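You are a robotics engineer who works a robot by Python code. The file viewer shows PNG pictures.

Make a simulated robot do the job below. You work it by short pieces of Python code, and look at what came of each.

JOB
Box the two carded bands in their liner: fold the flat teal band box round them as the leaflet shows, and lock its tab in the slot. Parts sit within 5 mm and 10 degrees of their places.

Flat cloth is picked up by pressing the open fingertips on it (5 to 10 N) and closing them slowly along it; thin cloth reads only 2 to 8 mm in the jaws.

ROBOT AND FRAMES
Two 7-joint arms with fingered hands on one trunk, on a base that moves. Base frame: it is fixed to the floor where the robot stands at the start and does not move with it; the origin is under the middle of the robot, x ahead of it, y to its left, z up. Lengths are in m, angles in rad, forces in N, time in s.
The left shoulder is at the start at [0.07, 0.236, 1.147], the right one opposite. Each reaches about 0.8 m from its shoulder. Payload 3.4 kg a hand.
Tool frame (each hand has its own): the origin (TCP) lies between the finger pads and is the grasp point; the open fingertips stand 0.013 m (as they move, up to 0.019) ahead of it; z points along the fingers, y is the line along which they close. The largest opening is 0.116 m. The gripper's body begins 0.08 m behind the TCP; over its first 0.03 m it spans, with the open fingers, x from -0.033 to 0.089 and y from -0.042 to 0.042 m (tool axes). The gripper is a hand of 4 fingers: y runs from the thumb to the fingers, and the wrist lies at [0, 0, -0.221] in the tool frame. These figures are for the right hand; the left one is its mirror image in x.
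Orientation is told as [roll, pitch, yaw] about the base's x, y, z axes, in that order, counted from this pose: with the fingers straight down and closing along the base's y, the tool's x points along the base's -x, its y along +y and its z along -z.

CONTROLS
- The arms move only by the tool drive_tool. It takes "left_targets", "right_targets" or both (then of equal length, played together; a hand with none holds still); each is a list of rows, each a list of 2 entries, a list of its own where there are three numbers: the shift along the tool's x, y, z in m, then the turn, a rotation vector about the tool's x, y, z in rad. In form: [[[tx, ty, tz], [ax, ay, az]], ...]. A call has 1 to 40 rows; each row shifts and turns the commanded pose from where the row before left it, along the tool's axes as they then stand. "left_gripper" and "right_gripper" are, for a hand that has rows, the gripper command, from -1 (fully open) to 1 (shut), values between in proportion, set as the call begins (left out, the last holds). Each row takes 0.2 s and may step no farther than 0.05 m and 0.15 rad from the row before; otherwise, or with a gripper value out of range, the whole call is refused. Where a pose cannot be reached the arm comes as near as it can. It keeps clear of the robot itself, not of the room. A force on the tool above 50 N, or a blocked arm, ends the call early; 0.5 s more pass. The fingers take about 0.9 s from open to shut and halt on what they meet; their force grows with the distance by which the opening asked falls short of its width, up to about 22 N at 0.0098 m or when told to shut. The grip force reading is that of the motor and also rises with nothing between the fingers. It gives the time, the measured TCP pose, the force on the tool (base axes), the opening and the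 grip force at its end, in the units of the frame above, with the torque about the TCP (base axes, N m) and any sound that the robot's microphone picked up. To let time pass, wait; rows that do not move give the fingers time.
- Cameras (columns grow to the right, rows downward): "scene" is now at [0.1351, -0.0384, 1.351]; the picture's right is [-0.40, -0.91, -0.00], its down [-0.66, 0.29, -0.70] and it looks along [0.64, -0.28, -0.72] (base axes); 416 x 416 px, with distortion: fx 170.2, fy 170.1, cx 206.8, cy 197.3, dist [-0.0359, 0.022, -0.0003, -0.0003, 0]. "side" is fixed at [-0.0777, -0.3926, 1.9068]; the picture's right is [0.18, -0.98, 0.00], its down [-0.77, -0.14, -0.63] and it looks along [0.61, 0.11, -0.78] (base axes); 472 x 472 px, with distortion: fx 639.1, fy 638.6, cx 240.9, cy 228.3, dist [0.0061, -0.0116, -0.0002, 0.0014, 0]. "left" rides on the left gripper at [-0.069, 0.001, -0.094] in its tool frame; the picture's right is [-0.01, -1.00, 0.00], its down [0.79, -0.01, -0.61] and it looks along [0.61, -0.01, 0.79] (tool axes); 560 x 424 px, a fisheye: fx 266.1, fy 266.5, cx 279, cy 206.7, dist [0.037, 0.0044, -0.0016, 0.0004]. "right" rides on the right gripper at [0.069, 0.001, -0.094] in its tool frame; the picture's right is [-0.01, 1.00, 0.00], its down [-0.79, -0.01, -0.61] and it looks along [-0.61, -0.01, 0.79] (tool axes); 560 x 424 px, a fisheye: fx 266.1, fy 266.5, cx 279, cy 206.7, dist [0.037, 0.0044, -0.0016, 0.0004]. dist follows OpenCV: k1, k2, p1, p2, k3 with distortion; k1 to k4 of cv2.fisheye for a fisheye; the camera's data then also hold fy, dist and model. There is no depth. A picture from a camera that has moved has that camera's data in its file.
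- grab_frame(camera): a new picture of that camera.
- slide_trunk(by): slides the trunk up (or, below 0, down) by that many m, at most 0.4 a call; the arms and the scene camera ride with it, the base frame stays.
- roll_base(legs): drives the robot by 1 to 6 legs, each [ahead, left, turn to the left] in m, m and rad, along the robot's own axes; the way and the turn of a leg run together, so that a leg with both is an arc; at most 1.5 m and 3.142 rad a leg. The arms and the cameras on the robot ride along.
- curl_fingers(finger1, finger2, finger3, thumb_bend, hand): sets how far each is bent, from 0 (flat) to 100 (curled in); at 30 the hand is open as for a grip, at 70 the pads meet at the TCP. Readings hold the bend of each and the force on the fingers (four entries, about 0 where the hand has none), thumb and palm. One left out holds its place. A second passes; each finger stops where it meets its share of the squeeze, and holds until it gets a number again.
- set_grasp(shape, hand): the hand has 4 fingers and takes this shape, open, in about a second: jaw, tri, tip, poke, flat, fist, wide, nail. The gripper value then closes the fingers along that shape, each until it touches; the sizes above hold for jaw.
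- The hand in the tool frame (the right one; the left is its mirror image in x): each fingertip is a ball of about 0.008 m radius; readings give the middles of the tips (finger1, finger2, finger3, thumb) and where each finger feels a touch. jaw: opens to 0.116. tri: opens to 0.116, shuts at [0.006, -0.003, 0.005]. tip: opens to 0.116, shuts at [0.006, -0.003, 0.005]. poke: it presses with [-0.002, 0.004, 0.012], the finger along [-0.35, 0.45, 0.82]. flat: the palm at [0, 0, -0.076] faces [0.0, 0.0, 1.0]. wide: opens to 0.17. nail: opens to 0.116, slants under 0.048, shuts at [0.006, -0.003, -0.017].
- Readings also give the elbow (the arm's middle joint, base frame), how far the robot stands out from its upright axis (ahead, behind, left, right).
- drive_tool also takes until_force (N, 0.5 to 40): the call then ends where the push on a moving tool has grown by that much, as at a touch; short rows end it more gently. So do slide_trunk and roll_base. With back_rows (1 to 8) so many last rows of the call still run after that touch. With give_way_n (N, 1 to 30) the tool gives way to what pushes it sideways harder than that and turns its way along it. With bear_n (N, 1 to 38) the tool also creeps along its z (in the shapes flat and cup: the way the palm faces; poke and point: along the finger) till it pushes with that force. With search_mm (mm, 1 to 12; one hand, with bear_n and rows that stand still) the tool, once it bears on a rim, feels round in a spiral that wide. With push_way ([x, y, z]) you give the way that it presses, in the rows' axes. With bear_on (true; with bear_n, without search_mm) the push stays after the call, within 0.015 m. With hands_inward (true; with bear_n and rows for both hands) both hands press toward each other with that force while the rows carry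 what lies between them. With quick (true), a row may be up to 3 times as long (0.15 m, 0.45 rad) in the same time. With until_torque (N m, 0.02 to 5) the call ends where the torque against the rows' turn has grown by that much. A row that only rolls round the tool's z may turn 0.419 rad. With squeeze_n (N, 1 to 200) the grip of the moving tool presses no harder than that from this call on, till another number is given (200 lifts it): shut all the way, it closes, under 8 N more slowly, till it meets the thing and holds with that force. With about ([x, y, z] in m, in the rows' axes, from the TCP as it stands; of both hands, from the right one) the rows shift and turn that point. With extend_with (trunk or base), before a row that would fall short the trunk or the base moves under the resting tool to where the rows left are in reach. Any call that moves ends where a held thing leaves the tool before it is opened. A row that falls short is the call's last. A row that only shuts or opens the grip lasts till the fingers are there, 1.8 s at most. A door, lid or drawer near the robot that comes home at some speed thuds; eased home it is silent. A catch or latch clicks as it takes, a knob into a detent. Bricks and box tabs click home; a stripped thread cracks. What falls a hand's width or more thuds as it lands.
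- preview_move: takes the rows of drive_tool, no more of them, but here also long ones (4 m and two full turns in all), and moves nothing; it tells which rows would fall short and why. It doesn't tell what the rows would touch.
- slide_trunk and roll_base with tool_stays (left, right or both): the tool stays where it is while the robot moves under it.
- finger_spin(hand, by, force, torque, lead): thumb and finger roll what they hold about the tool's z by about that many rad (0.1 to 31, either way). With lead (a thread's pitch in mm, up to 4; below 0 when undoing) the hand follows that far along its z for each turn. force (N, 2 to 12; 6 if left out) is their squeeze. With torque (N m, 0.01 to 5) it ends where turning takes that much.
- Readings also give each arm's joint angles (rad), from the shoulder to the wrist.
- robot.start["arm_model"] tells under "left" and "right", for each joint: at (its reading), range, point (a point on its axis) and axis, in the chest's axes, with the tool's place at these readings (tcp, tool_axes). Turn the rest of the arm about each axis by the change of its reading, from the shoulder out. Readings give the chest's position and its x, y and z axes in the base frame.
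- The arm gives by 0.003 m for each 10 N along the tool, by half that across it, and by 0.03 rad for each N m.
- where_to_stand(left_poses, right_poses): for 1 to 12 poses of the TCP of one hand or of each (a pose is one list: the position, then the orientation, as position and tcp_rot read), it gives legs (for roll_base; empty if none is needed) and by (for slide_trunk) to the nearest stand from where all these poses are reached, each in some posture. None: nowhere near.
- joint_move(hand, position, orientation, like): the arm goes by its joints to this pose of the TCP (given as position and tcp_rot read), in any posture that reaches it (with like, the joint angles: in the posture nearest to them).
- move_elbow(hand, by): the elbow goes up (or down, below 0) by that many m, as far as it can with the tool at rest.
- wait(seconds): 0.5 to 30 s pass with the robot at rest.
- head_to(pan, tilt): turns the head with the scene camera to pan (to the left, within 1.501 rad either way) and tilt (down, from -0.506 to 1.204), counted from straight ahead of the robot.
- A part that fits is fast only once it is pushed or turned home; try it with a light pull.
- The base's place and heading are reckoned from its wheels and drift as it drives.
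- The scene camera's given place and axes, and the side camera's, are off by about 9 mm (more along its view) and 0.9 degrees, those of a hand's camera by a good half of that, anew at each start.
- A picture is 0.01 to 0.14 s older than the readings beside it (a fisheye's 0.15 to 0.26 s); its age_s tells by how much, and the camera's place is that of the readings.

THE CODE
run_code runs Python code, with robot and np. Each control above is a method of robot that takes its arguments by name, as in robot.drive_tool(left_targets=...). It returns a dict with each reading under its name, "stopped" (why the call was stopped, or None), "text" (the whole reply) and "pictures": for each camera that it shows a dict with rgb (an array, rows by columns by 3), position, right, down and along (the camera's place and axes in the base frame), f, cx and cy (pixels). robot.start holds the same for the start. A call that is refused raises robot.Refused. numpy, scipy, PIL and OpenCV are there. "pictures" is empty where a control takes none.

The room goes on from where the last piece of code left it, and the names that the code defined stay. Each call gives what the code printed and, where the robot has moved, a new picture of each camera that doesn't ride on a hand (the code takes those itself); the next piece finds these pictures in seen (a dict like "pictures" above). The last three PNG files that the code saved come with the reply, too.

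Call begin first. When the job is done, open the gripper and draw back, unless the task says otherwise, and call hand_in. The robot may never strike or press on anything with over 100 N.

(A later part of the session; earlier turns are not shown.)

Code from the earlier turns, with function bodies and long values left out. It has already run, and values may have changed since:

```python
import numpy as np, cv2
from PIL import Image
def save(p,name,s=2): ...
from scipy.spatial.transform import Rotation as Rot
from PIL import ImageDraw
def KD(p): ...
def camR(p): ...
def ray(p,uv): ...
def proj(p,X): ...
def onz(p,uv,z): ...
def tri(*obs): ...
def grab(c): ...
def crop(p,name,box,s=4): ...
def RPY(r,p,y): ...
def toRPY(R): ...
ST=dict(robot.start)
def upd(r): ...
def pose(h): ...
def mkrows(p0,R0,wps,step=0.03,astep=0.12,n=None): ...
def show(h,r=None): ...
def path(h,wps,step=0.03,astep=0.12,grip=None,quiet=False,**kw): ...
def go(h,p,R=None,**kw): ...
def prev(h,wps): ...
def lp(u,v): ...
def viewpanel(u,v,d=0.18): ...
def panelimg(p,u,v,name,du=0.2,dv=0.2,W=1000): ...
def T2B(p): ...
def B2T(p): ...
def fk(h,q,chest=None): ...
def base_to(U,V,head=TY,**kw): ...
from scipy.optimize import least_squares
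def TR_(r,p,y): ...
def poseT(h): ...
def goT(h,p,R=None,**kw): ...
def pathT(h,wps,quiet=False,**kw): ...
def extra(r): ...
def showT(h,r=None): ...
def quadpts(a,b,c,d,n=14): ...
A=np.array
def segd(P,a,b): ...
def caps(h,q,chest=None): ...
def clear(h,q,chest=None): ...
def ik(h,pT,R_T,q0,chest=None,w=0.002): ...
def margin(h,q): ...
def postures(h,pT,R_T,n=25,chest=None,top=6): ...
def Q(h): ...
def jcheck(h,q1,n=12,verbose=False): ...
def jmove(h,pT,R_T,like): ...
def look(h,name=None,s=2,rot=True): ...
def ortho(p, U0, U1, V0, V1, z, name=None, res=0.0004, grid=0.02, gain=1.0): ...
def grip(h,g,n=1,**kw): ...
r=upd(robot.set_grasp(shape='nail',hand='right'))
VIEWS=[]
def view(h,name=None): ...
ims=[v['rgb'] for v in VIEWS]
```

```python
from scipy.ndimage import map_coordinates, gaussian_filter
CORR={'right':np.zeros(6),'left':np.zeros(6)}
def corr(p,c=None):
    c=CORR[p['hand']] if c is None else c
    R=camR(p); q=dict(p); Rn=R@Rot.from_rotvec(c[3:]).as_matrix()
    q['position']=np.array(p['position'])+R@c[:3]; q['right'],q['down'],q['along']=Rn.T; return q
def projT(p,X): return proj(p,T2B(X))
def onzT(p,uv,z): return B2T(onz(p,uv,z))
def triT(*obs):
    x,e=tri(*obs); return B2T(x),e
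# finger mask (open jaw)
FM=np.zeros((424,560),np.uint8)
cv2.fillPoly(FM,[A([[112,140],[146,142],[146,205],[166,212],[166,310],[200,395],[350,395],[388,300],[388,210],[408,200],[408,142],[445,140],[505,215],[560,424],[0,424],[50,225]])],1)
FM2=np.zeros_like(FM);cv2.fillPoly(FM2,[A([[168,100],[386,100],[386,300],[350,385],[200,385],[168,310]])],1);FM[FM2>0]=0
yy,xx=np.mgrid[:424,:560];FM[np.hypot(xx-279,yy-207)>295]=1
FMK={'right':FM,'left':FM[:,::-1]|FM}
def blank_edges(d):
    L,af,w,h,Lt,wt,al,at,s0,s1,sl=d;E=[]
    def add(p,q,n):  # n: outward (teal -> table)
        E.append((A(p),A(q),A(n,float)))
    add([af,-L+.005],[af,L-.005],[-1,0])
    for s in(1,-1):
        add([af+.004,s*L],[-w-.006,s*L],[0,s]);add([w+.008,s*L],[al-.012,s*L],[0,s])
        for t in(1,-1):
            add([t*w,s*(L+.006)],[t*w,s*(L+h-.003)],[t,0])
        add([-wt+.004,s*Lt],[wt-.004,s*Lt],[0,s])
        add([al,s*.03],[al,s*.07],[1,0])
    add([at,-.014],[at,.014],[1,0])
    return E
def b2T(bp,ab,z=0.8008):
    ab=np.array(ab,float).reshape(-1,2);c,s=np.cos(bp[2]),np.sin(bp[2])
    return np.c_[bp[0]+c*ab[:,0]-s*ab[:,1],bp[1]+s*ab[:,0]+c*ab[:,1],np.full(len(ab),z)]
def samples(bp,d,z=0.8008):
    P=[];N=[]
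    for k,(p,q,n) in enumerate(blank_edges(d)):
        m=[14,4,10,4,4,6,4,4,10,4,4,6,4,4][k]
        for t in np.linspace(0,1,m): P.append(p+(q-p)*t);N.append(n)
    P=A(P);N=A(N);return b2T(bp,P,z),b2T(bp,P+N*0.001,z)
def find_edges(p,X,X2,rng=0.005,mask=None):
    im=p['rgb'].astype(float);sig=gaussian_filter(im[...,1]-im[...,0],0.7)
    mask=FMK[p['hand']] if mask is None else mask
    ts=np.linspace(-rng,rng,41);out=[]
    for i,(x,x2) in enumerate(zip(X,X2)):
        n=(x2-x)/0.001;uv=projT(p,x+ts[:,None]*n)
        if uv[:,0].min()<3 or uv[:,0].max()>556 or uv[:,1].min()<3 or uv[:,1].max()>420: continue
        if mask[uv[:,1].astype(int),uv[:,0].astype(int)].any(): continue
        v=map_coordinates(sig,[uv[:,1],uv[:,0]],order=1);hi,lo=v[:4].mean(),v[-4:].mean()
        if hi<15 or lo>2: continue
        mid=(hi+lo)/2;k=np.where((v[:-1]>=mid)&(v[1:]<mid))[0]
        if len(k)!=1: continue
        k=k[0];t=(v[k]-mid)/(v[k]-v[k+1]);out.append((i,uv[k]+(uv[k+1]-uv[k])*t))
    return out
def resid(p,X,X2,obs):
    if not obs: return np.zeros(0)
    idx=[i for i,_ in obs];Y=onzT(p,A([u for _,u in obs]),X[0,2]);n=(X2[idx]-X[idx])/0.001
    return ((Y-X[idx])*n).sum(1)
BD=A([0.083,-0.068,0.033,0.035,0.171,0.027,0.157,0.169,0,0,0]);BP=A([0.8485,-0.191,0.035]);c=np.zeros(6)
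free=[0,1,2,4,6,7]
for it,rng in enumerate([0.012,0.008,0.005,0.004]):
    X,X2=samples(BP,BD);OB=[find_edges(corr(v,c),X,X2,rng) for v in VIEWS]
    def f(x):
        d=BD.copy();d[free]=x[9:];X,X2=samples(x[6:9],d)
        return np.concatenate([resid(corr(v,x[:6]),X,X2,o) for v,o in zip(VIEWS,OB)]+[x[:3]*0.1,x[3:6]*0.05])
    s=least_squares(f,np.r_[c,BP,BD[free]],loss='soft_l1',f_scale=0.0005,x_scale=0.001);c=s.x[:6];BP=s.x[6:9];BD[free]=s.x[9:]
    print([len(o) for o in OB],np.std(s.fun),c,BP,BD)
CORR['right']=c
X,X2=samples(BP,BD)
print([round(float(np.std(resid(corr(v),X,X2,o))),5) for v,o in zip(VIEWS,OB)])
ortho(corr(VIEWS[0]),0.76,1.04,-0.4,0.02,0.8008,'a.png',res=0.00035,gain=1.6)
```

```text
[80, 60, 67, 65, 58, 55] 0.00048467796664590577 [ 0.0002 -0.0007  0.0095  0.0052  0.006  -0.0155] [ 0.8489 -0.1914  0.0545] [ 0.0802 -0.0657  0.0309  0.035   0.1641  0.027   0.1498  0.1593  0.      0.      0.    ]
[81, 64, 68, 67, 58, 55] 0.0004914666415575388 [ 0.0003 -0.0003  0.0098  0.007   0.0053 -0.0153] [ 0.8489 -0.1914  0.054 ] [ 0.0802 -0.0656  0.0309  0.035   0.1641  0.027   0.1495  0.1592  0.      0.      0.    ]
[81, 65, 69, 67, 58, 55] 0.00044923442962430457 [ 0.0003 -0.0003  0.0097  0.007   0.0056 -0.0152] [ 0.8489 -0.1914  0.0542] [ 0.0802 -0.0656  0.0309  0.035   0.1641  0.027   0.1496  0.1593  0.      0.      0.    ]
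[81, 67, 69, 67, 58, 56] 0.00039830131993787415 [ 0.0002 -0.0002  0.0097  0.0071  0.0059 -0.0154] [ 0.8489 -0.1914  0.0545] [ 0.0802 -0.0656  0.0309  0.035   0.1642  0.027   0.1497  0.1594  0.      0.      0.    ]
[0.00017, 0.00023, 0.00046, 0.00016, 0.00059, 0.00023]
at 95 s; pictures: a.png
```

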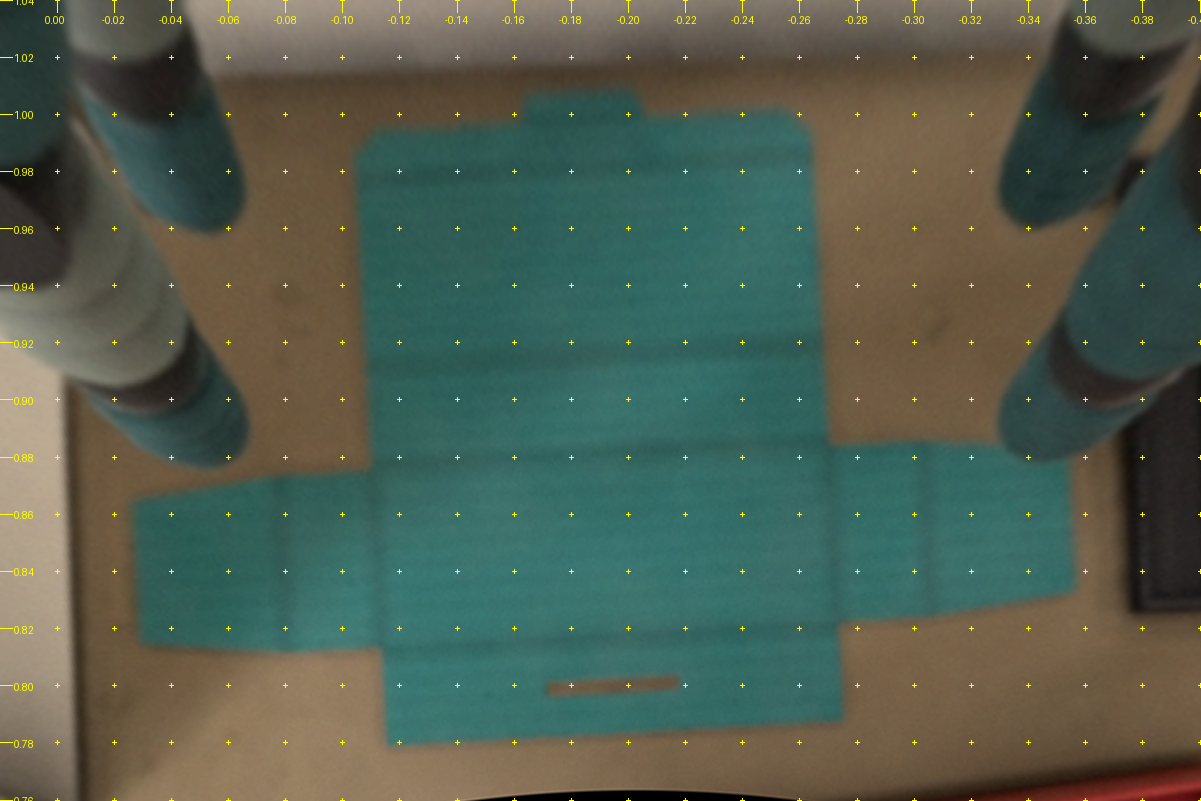

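```python
def profile(p,ab0,ab1,width,n=400):
    ab0=A(ab0);ab1=A(ab1);d=(ab1-ab0)/np.linalg.norm(ab1-ab0);nn=A([-d[1],d[0]]);t=np.linspace(0,1,n);acc=0
    for w in np.linspace(-width,width,30):
        uv=projT(p,b2T(BP,ab0+t[:,None]*(ab1-ab0)+w*nn));acc=acc+map_coordinates(p['rgb'][...,1].astype(float),[uv[:,1],uv[:,0]],order=1)
    return ab0+t[:,None]*(ab1-ab0),acc/30
from scipy.signal import find_peaks
for v,(a,b),w in[(VIEWS[2],([-0.064,-0.0],[0.158,0.0]),0.018),(VIEWS[5],([-0.064,0.0],[0.158,0.0]),0.018),(VIEWS[0],([0,-0.16],[0,0.16]),0.02),(VIEWS[4],([0.01,-0.16],[0.01,0.16]),0.012)]:
    ab,g=profile(corr(v),a,b,w);pk,_=find_peaks(-gaussian_filter(g,2),prominence=2.5);print(ab[pk].T)
goT('right',[0.86,-0.25,0.92],RPY(0,0,2.9));goT('right',[0.86,-0.36,0.92],RPY(0,0,1.5))
goT('right',[0.90,-0.41,0.87],RPY(0,0,0.0))
W1=corr(view('right'))
def mark(p,pts,name,box=None,s=3,rot=True,gain=1.5,lines=None):
    im=Image.fromarray(np.clip(p['rgb']*float(gain),0,255).astype(np.uint8)); box=box or (0,0,im.width,im.height)
    im=im.crop(box).resize((int((box[2]-box[0])*s),int((box[3]-box[1])*s)),Image.BICUBIC);d=ImageDraw.Draw(im)
    cv=lambda X:(projT(p,X)+0.5-A(box[:2]))*s
    if pts is not None and len(pts):
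        for u,v in cv(pts): d.ellipse([u-3,v-3,u+3,v+3],outline='red')
    for l in lines or []:
        l=A(l,float);L=np.concatenate([np.linspace(l[i],l[i+1],8) for i in range(len(l)-1)]);d.line([tuple(x) for x in cv(L)],fill='yellow')
    if rot: im=im.rotate(180)
    im.save(name)
def tipsT(h):
    p,R=poseT(h); return A(ST[h+'_fingertips'])@R.T+p
mark(W1,tipsT('right'),'a.png',s=2)
ortho(W1,0.8,1.0,-0.47,-0.35,0.808,'b.png',res=0.0002,gain=2.5,grid=0.01)
```

```text
[[-0.0501 -0.0317  0.0334  0.0679]
 [ 0.      0.      0.      0.    ]]
[[-0.0501 -0.0323  0.0328  0.0673  0.133   0.1502]
 [ 0.      0.      0.      0.      0.      0.    ]]
[[ 0.      0.      0.      0.    ]
 [-0.1127 -0.0798  0.0798  0.1135]]
[[ 0.01    0.01    0.01  ]
 [-0.1135 -0.0806  0.0806]]
right t 98.3 p [ 0.8591 -0.25    0.918 ] rpy [0.001 0.005 2.897] F [-0.1 -0.2  0.1] gap 0.1158 ff 0.0 stop None []
right t 101.3 p [ 0.861  -0.3609  0.9208] rpy [-0.    -0.004  1.505] F [0.4 0.4 0.1] gap 0.1158 ff 0.0 stop None []
right t 104.4 p [ 0.9001 -0.411   0.8703] rpy [ 0.     0.008 -0.003] F [0.5 0.7 0.4] gap 0.1158 ff 0.0 stop None []
at 105 s; pictures: scene, side, a.png, b.png
```

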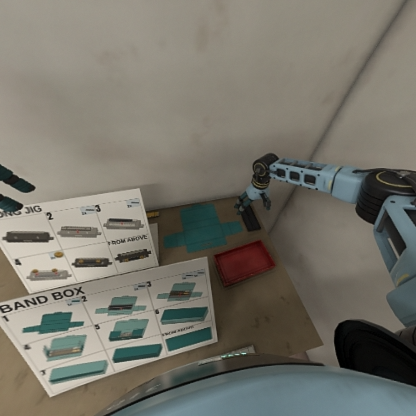

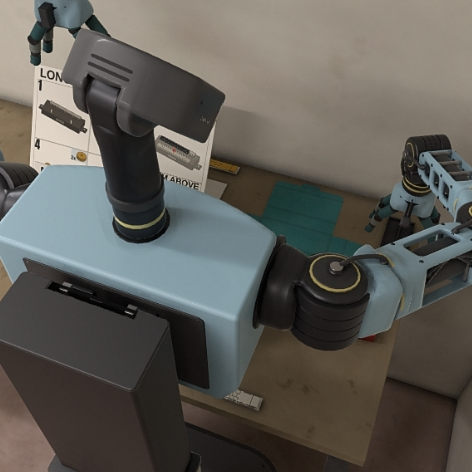

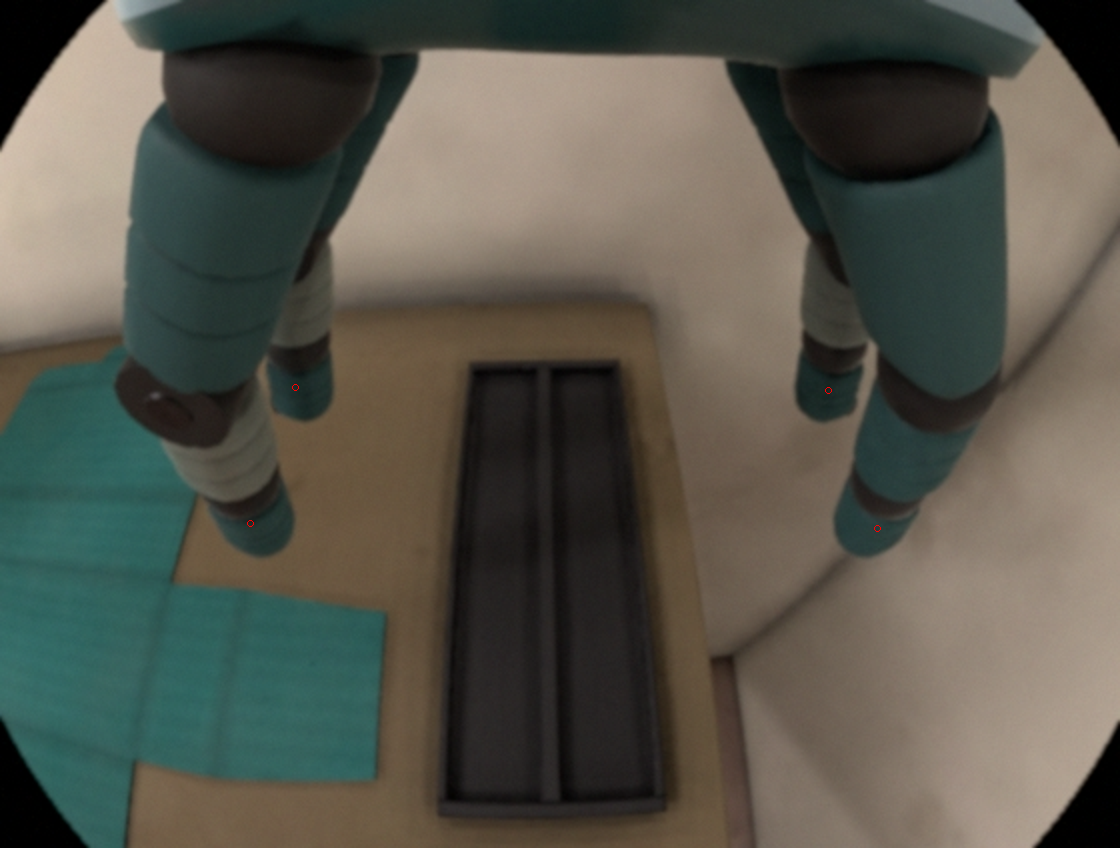

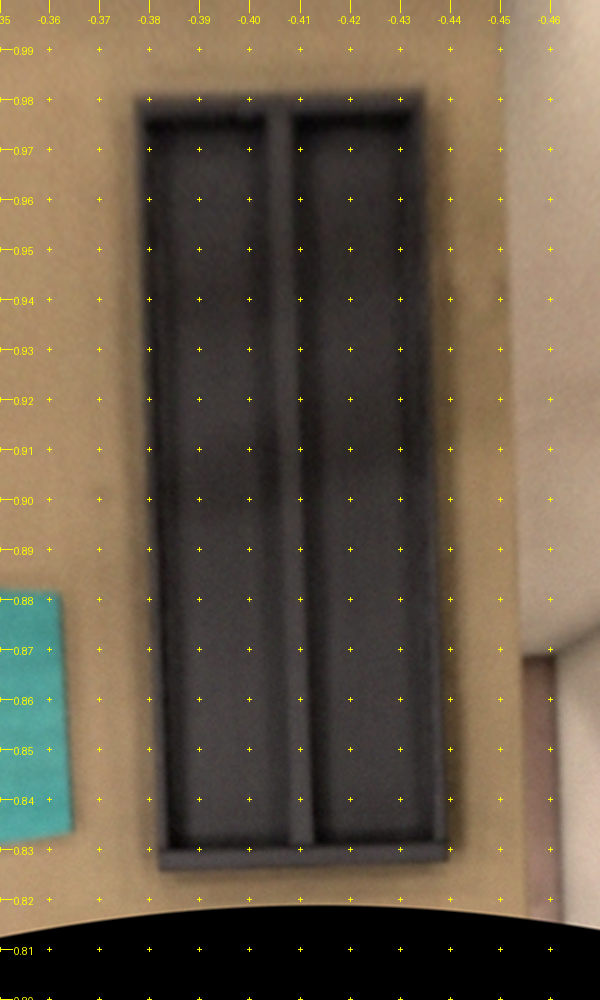

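```python
goT('right',[0.89,-0.44,0.84],RPY(0,0,1.57))
W2=corr(view('right'))
def boxlines(c,yaw,hl,hw,z0,z1):
    bp=[c[0],c[1],yaw];ab=A([[hl,hw],[hl,-hw],[-hl,-hw],[-hl,hw],[hl,hw]]);return [b2T(bp,ab,z0),b2T(bp,ab,z1)]
mark(W2,None,'a.png',box=(30,30,530,230),s=2.4,gain=2.2)
mark(W2,None,'b.png',box=(30,30,530,230),s=2.4,gain=2.2,lines=boxlines((0.9035,-0.4085),0.028,0.077,0.0285,0.8,0.808))
mark(W1,None,'c.png',box=(200,0,380,270),s=4,gain=2.2,lines=boxlines((0.9035,-0.4085),0.028,0.077,0.0285,0.8,0.808))
```

```text
right t 108.5 p [ 0.8908 -0.4378  0.8404] rpy [0.    0.001 1.571] F [ 0.3 -1.  -0.5] gap 0.1158 ff 0.1 stop None []
at 109 s; pictures: scene, side, a.png, b.png, c.png
```

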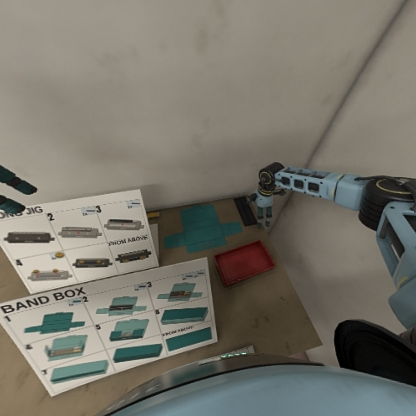

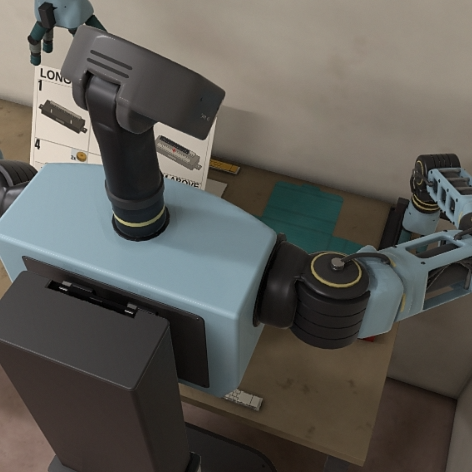

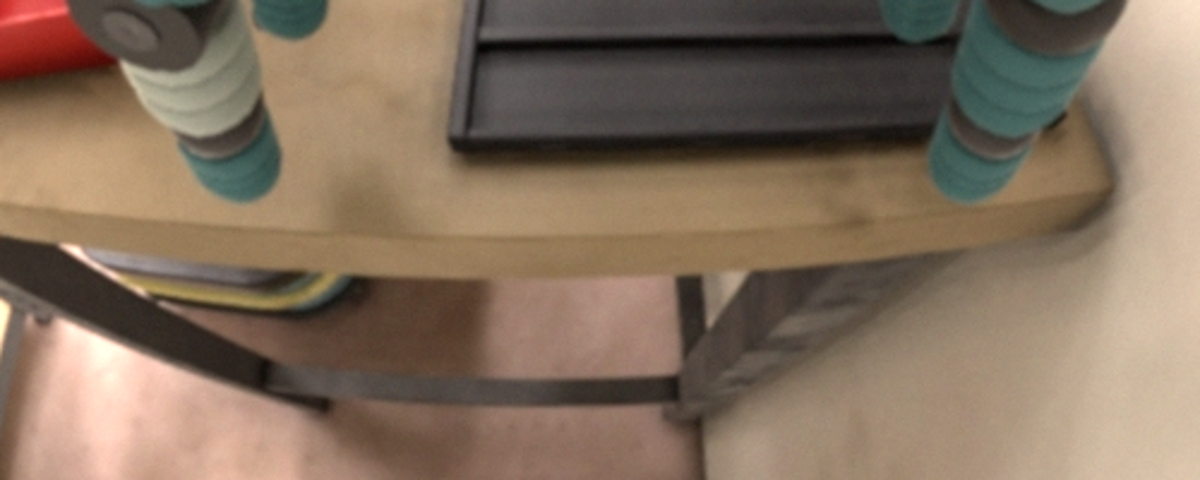

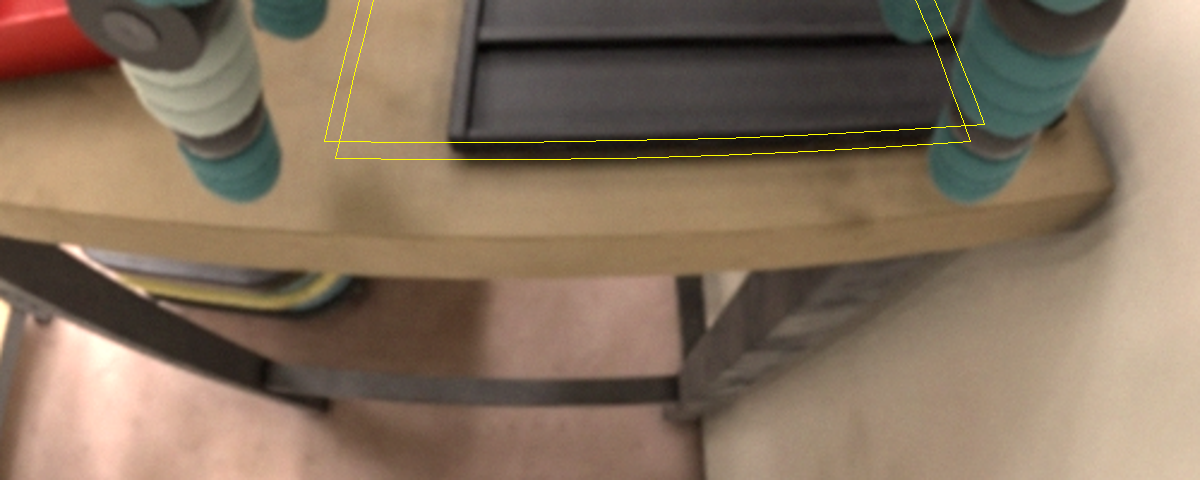

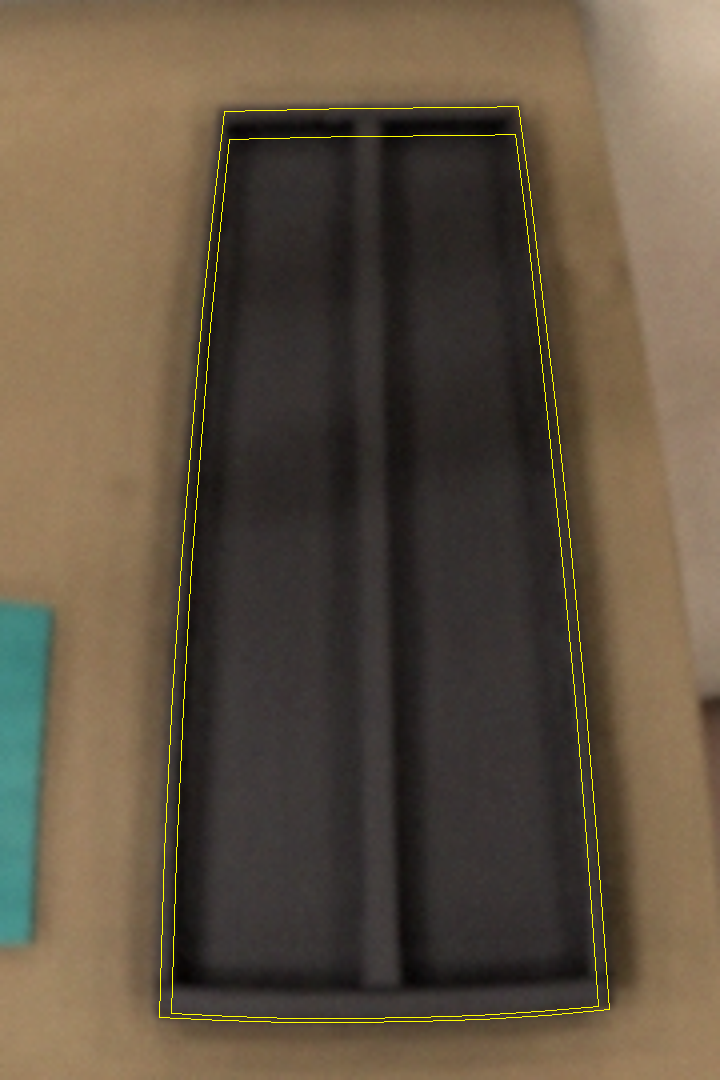

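```python
mark(W2,None,'a.png',s=2,gain=1.8,lines=boxlines((0.9035,-0.4085),0.028,0.077,0.0285,0.8,0.808)+[b2T(BP,[[0.027,-0.164],[-0.027,-0.164]])])
print(W2['position'],W2['tcp'],Q('right'),W2['age_s'])
goT('right',[0.89,-0.438,0.90],RPY(0,0,1.57))
goT('right',[0.88,-0.40,0.90],RPY(0,0,0))
W3=corr(view('right'))
mark(W3,None,'b.png',s=2,gain=1.8,lines=boxlines((0.9035,-0.4085),0.028,0.077,0.0285,0.8,0.808)+[b2T(BP,[[0.027,-0.164],[-0.027,-0.164]])])
```

```text
[ 0.7816 -0.6577  0.9267] (array([ 0.7957, -0.5935,  0.8405]), array([[-0.1857, -0.9826, -0.0002],
       [-0.9826,  0.1857, -0.001 ],
       [ 0.001 ,  0.    , -1.    ]])) [ 1.328  0.829 -1.792  1.237 -1.604  1.138  0.447] 0.177
right t 110.8 p [ 0.8904 -0.4351  0.8999] rpy [-0.001  0.001  1.57 ] F [ 0.5  0.9 -0.1] gap 0.1158 ff 0.0 stop None []
right t 114.2 p [ 0.8778 -0.4031  0.9003] rpy [-0.002  0.002  0.   ] F [ 0.3 -0.4  0. ] gap 0.1158 ff 0.0 stop None []
at 115 s; pictures: scene, side, a.png, b.png
```

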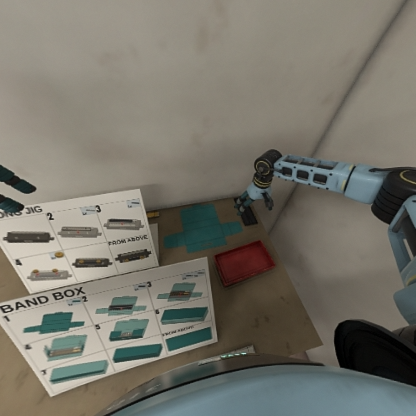

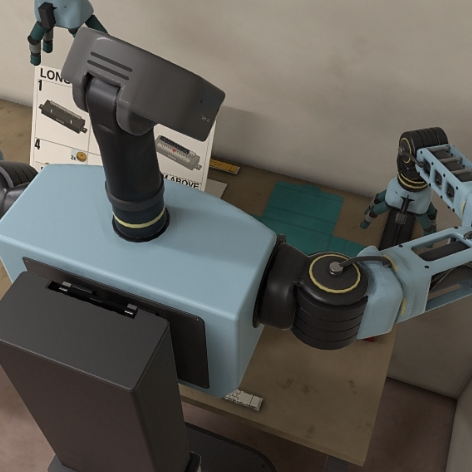

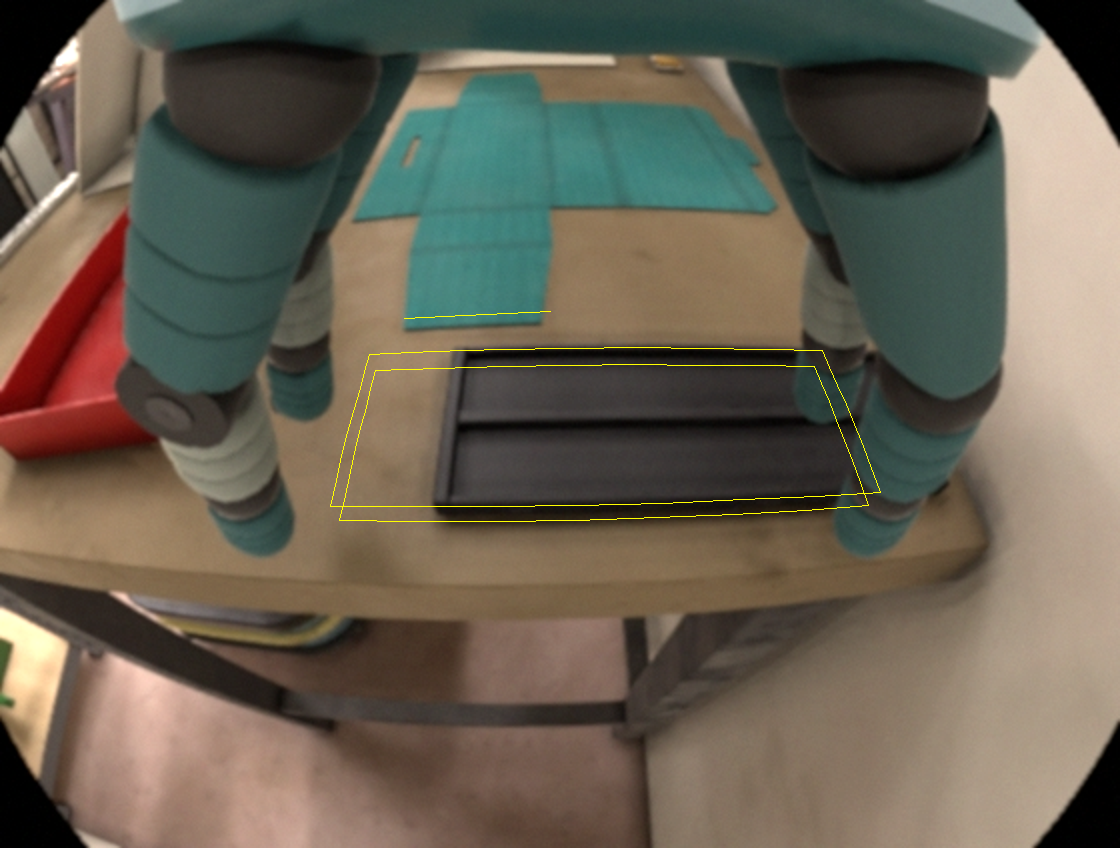

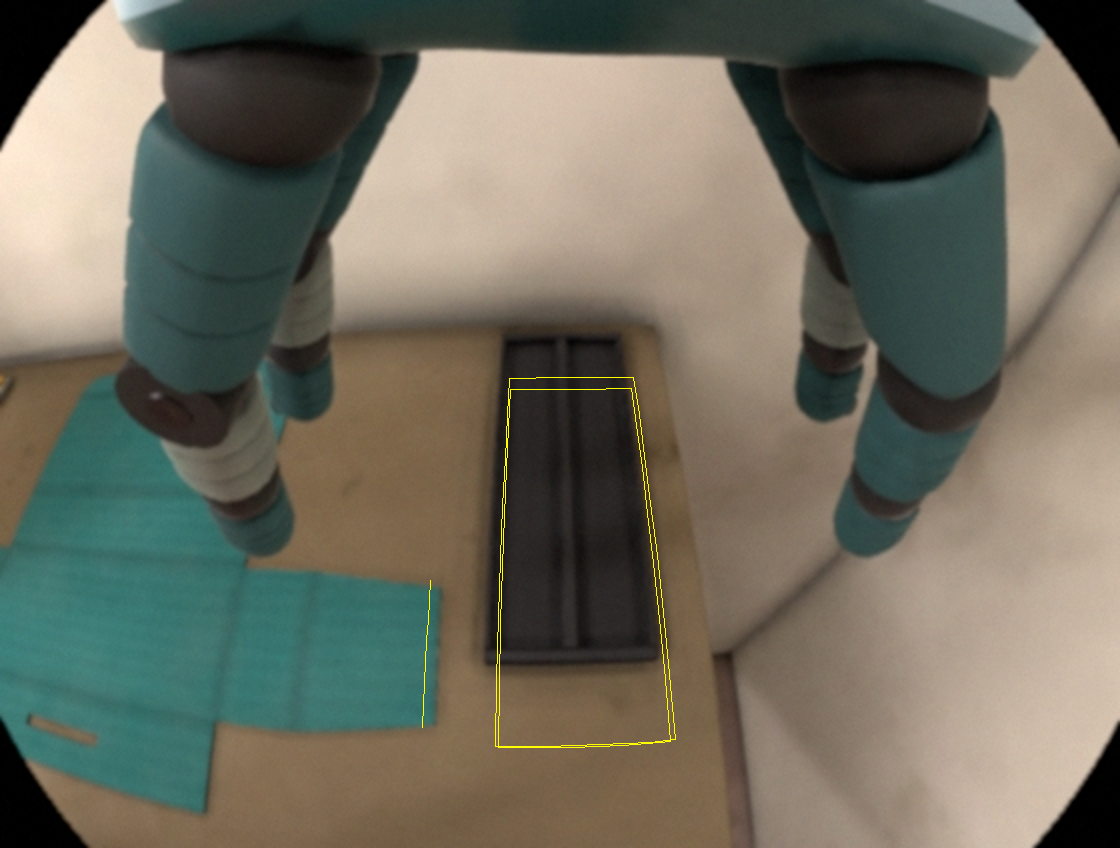

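```python
def uncorr(p):
    c=CORR[p['hand']];R=camR(p)@Rot.from_rotvec(c[3:]).as_matrix().T;q=dict(p);q['position']=np.array(p['position'])-R@c[:3];q['right'],q['down'],q['along']=R.T;return q
def fitblank(p,bp0=None,keep=None,z=0.8008,rngs=(0.008,0.005,0.004)):
    bp=(BP if bp0 is None else bp0).copy()
    for rng in rngs:
        X,X2=samples(bp,BD,z);o=find_edges(p,X,X2,rng)
        if keep is not None: o=[t for t in o if keep(t[0])]
        s=least_squares(lambda x:np.r_[resid(p,*samples(x,BD,z),o),(x-bp)*[0.01,0.01,0.001]],bp,loss='soft_l1',f_scale=0.0005,x_scale=0.001);bp=s.x
    return bp,len(o),round(float(np.std(s.fun)),5)
for v in [corr(v) for v in VIEWS]+[W1,W2,W3]: print(B2T(v['tcp'][0]),fitblank(v))
ALLV=VIEWS+[uncorr(w) for w in (W1,W2,W3)]
def calib(ALLV,hand,freeZ=False,freeF=False,freeD=True,prior=0.1):
    c=CORR[hand].copy();bp=BP.copy();bd=BD.copy();z=0.8008;fs=1.0
    def cam(v,x):
        q=corr(v,x[:6]);q['f']=v['f']*x[-1];q['fy']=v['fy']*x[-1];return q
    x=np.r_[c,bp,bd[free],z,fs]
    for rng in [0.012,0.008,0.005,0.004]:
        bd[free]=x[9:15];X,X2=samples(x[6:9],bd,x[-2]);OB=[find_edges(cam(v,x),X,X2,rng) for v in ALLV]
        def f(x):
            d=bd.copy();d[free]=x[9:15];X,X2=samples(x[6:9],d,x[-2])
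            return np.concatenate([resid(cam(v,x),X,X2,o) for v,o in zip(ALLV,OB)]+[x[:3]*prior,x[3:6]*prior/2,[(x[-2]-0.8008)*(0.01 if freeZ else 100),(x[-1]-1)*(0.001 if freeF else 100)],(x[9:15]-BD[free])*(0 if freeD else 100)])
        s=least_squares(f,x,loss='soft_l1',f_scale=0.0005,x_scale=0.001);x=s.x
    print(round(float(np.std(s.fun)),5),x[:6],x[6:9],x[9:15],x[15:]);return x
x1=calib(ALLV,'right');x2=calib(ALLV,'right',freeZ=True);x3=calib(ALLV,'right',freeF=True)
```

```text
[ 0.8532 -0.1967  0.9312] (array([ 0.8489, -0.1915,  0.0549]), 81, 0.00015)
[ 0.8281 -0.1924  0.8704] (array([ 0.8488, -0.1912,  0.0556]), 67, 0.00016)
[ 0.8593 -0.2302  0.9301] (array([ 0.8495, -0.1917,  0.0539]), 69, 0.00019)
[ 0.85   -0.3004  0.9013] (array([ 0.8488, -0.1913,  0.0544]), 67, 0.00016)
[ 0.8586 -0.1992  0.918 ] (array([ 0.8479, -0.1916,  0.0525]), 59, 0.00023)
[ 0.8613 -0.199   0.9227] (array([ 0.8491, -0.191 ,  0.053 ]), 55, 0.00021)
[ 0.8997 -0.4129  0.8692] (array([ 0.8499, -0.1965,  0.0525]), 23, 0.00025)
[ 0.8909 -0.4379  0.8405] (array([ 0.848 , -0.1974,  0.053 ]), 49, 0.00018)
[ 0.8779 -0.4032  0.9005] (array([ 0.8467, -0.1948,  0.0685]), 30, 0.00031)
0.00054 [ 0.0019  0.0012  0.0064  0.0093 -0.0023 -0.011 ] [ 0.849  -0.1912  0.047 ] [ 0.0816 -0.0667  0.0314  0.167   0.1523  0.162 ] [0.8008 1.    ]
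0.0006 [ 0.0021 -0.0441  0.066   0.0096 -0.0025 -0.0112] [ 0.849  -0.191   0.0469] [ 0.0816 -0.0667  0.0314  0.1671  0.1523  0.1621] [0.7258 1.    ]
0.00051 [ 0.0013  0.0007  0.0038  0.0068  0.0003 -0.0102] [ 0.849  -0.1911  0.0471] [ 0.0816 -0.0668  0.0314  0.167   0.1523  0.1622] [0.8008 1.0091]
at 115 s; pictures: none, as the robot has not moved
```

```python
goT('right',[0.85,-0.30,0.92],RPY(0,0,0)); W4=corr(view('right')); print(fitblank(W4))
goT('right',[0.85,-0.2,0.93],RPY(0,0,0)); W5=corr(view('right')); print(fitblank(W5))
a=ortho(corr(VIEWS[0]),0.76,1.04,-0.47,0.05,0.8008,None,res=0.0005,gain=1.6)
b=ortho(W5,0.76,1.04,-0.47,0.05,0.8008,None,res=0.0005,gain=1.6)
Image.fromarray(np.vstack([a,b])).save('a.png')
print(ST['robot x, y, heading'],ST['chest position'])
```

```text
right t 116.0 p [ 0.8486 -0.3001  0.9195] rpy [ 0.002 -0.004  0.   ] F [0.2 0.6 0.8] gap 0.1158 ff 0.1 stop None []
(array([ 0.8482, -0.1937,  0.0544]), 69, 0.00017)
right t 118.3 p [ 0.8506 -0.1992  0.9302] rpy [ 0.    -0.001  0.   ] F [ 0.4 -0.3  0.5] gap 0.1158 ff 0.0 stop None []
(array([ 0.8495, -0.1915,  0.0561]), 79, 0.0003)
[0.3251, -0.1778, -0.175] [0.3307, -0.1776, 1.2421]
at 119 s; pictures: scene, side, a.png
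```

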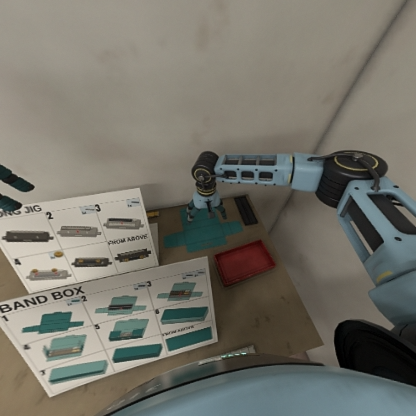

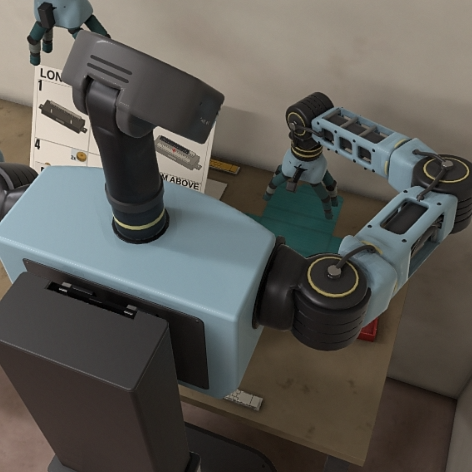

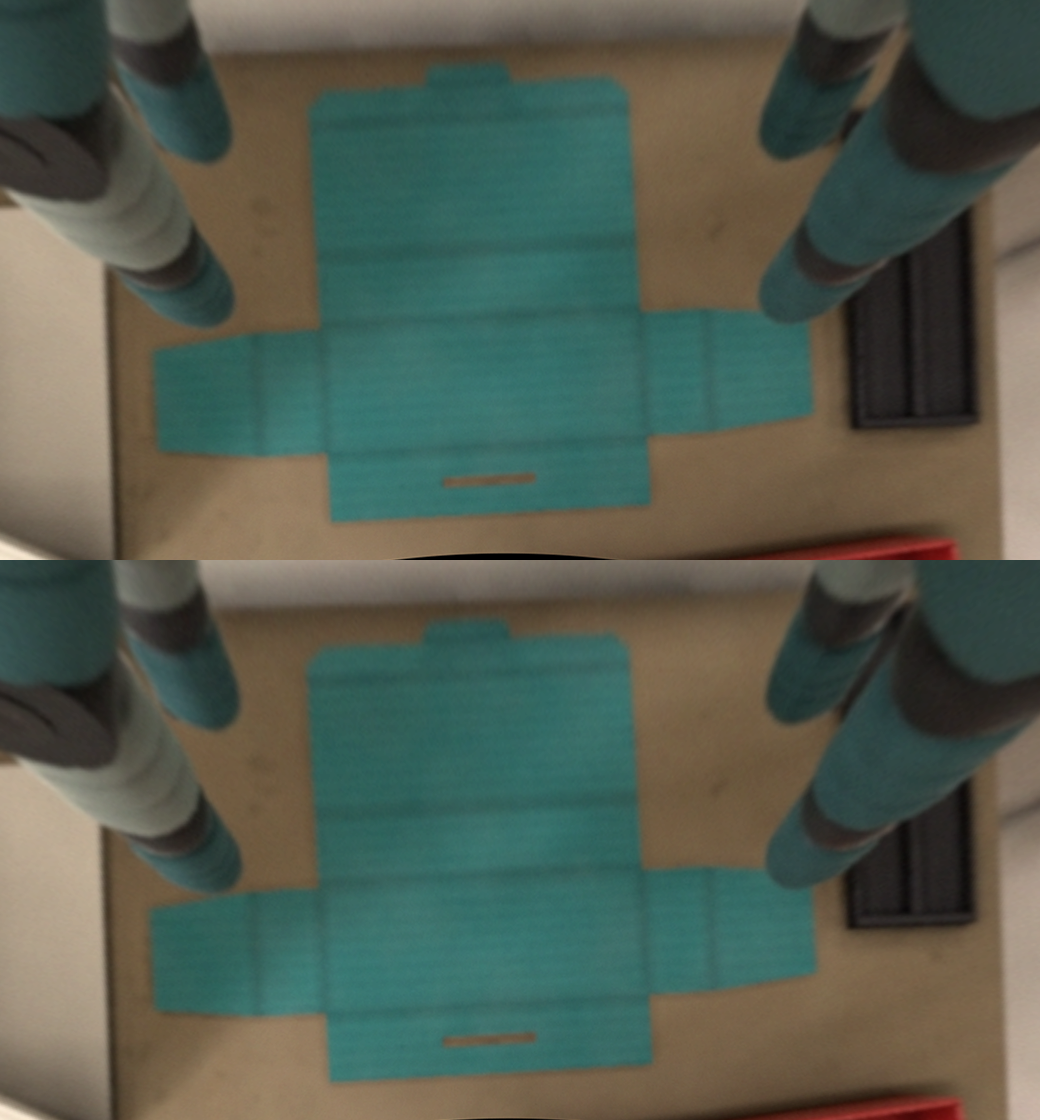

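```python
ALLV=ALLV+[uncorr(W4),uncorr(W5)]
def calib2(ALLV,hand,bd0,freeD=True):
    bd=bd0.copy();n=len(ALLV)
    x=np.r_[CORR[hand],BP,bd[free],np.zeros(6*n)]
    def cam(i,x): return corr(ALLV[i],x[:6]+x[15+6*i:21+6*i])
    for rng in [0.012,0.006,0.004]:
        bd[free]=x[9:15];X,X2=samples(x[6:9],bd);OB=[find_edges(cam(i,x),X,X2,rng) for i in range(n)]
        def f(x):
            d=bd.copy();d[free]=x[9:15];X,X2=samples(x[6:9],d)
            return np.concatenate([resid(cam(i,x),X,X2,OB[i])/0.0005 for i in range(n)]+[x[:3]/0.006,x[3:6]/0.01,x[15:]/np.tile([0.0007]*3+[0.002]*3,n),(x[9:15]-bd0[free])*(0 if freeD else 1e5)])
        s=least_squares(f,x,x_scale=0.001,max_nfev=12);x=s.x
    bd[free]=x[9:15]
    print(np.std(s.fun),x[:6],x[6:9],x[9:15]);print((x[15:].reshape(-1,6)*1000).round(1));return x,bd
x,BD=calib2(ALLV,'right',BD);CORR['right']=x[:6];BP=x[6:9]
for v in ALLV: print(fitblank(corr(v)))
for v,(a,b),w in[(VIEWS[5],([-0.064,0.0],[0.160,0.0]),0.018),(VIEWS[0],([0,-0.16],[0,0.16]),0.02)]:
    ab,g=profile(corr(v),a,b,w);pk,_=find_peaks(-gaussian_filter(g,2),prominence=2.5);print(ab[pk].T)
W3=corr(ALLV[8]);W2=corr(ALLV[7])
ortho(W3,0.83,1.03,-0.47,-0.35,0.808,'a.png',res=0.0002,gain=2.5,grid=0.01)
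ortho(W2,0.83,1.03,-0.47,-0.35,0.808,'b.png',res=0.0002,gain=2.5,grid=0.01)
```

```text
0.32137146421013835 [ 0.0017  0.0005  0.0054  0.0069 -0.0021 -0.0095] [ 0.8489 -0.1912  0.0454] [ 0.0819 -0.067   0.0315  0.1676  0.1528  0.1629]
[[ 0.1  0.8 -0.6 -1.1 -0.5  0.3]
 [ 0.  -0.   0.4  0.6 -0.7  1. ]
 [ 0.3 -0.   0.2 -1.4  0.9 -0.1]
 [ 0.3 -1.1 -0.4  0.8  1.5  0.7]
 [-0.3 -0.4  0.2  0.4  0.4 -1.3]
 [-0.1  0.7 -0.6 -2.   0.3 -0.8]
 [ 0.2 -0.8 -0.1  1.7 -0.4 -1.1]
 [-0.3  0.9  0.2  3.9  0.8 -0.6]
 [-0.5  0.1  0.4  0.2 -1.3  0.3]
 [-0.   0.2 -0.5 -1.6  0.1  0.6]
 [ 0.3 -0.5  0.8 -1.  -1.3  0.7]]
(array([ 0.8481, -0.1913,  0.0462]), 81, 0.00019)
(array([ 0.849 , -0.1912,  0.0472]), 67, 0.00014)
(array([ 0.8495, -0.1917,  0.0449]), 69, 0.00018)
(array([ 0.8496, -0.1896,  0.0456]), 67, 0.00017)
(array([ 0.8485, -0.1915,  0.0438]), 59, 0.00016)
(array([ 0.8493, -0.1898,  0.0443]), 55, 0.00031)
(array([ 0.8503, -0.1909,  0.044 ]), 24, 0.00019)
(array([ 0.8489, -0.191 ,  0.0448]), 51, 0.00021)
(array([ 0.8482, -0.1903,  0.0502]), 30, 0.00012)
(array([ 0.8485, -0.1915,  0.0462]), 69, 0.00019)
(array([ 0.8488, -0.1913,  0.047 ]), 79, 0.0002)
[[-0.0505 -0.0326  0.0337  0.0691  0.1359  0.1533]
 [ 0.      0.      0.      0.      0.      0.    ]]
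[[ 0.      0.      0.      0.    ]
 [-0.1151 -0.0814  0.0814  0.1159]]
at 119 s; pictures: a.png, b.png
```

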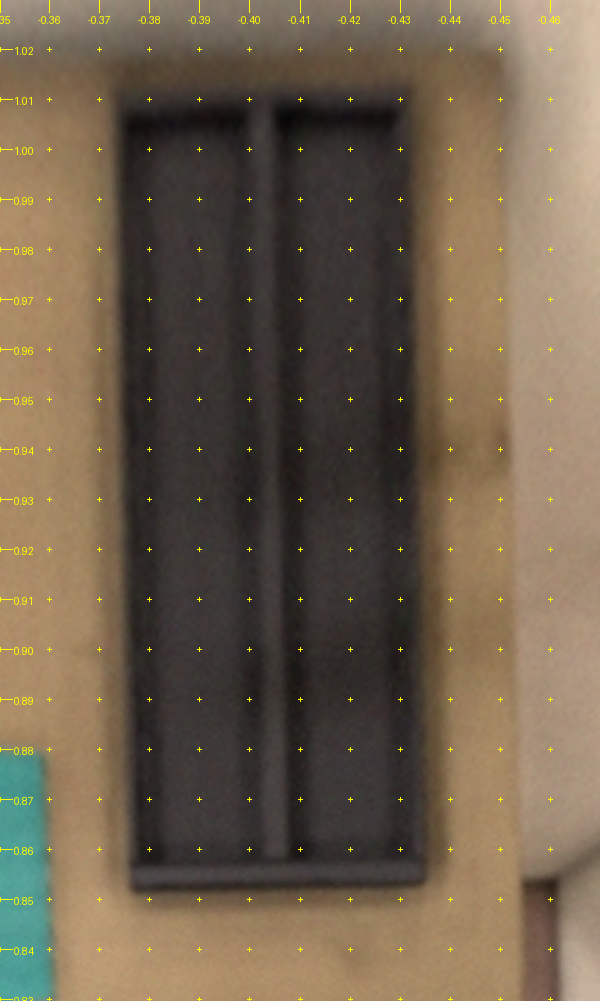

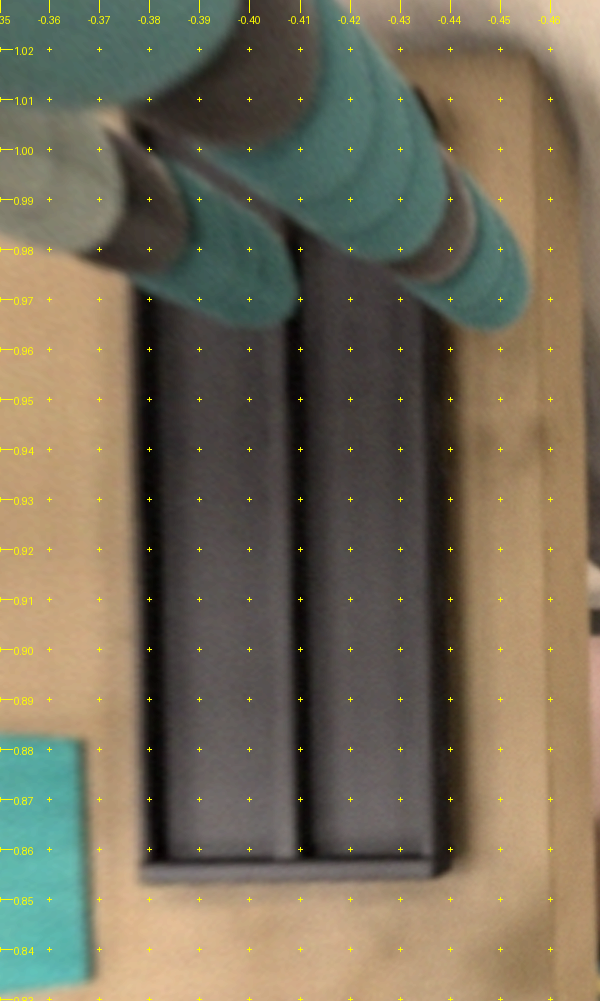

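```python
def err(h,p,R):
    a,b=poseT(h); return np.linalg.norm(a-A(p)),np.linalg.norm(Rot.from_matrix(b.T@R).as_rotvec())
def goF(h,p,R,tol=0.0007,n=3,**kw):
    r=goT(h,p,R,quiet=True,**kw)
    for i in range(n):
        if r['stopped']: break
        e=err(h,p,R)
        if e[0]<tol and e[1]<0.006: break
        r=goT(h,p,R,quiet=True)
    showT(h,r); return r
def rel(h,d,n=1,rv=(0,0,0),quiet=False,grip=None,still=0,**kw):
    # shift d (table frame) of the commanded pose in n rows
    p,R=poseT(h); rows=[];d=A(d,float)/n;rv=R.T@A(rv,float)/n;dR=Rot.from_rotvec(rv).as_matrix()
    for i in range(n): rows.append([(R.T@d).tolist(),rv.tolist()]);R=R@dR
    rows+=[[[0,0,0],[0,0,0]]]*still
    a={h+'_targets':rows}
    if grip is not None: a[h+'_gripper']=grip
    r=upd(robot.drive_tool(**a,**kw))
    if not quiet: showT(h,r)
    return r
def gval(w): return 1-2*w/0.116
RL=RPY(0,0,0.02)
goT('right',[0.90,-0.38,0.90],RL,grip=gval(0.072))
goF('right',[0.931,-0.4042,0.84],RL)
W6=corr(view('right'));print(ST['right_fingertips'])
mark(W6,np.r_[tipsT('right'),tipsT('right')*[1,1,0]+[0,0,0.8]],'a.png',s=2,gain=1.8,lines=boxlines((0.933,-0.4045),0.02,0.0795,0.0297,0.8,0.806))
```

```text
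right t 120.8 p [ 0.9012 -0.3803  0.9004] rpy [0.002 0.    0.019] F [ 0.5  0.1 -0.8] gap 0.0719 ff 0.0 stop None []
right t 124.1 p [ 0.9315 -0.4037  0.84  ] rpy [0.006 0.001 0.02 ] F [-1.3 -0.  -0.4] gap 0.0719 ff 0.1 stop None []
[[0.0193, 0.0437, 0.0046], [-0.0187, 0.0447, 0.0039], [-0.0185, -0.0439, 0.0046], [0.0199, -0.0435, 0.0046]]
at 125 s; pictures: scene, side, a.png
```

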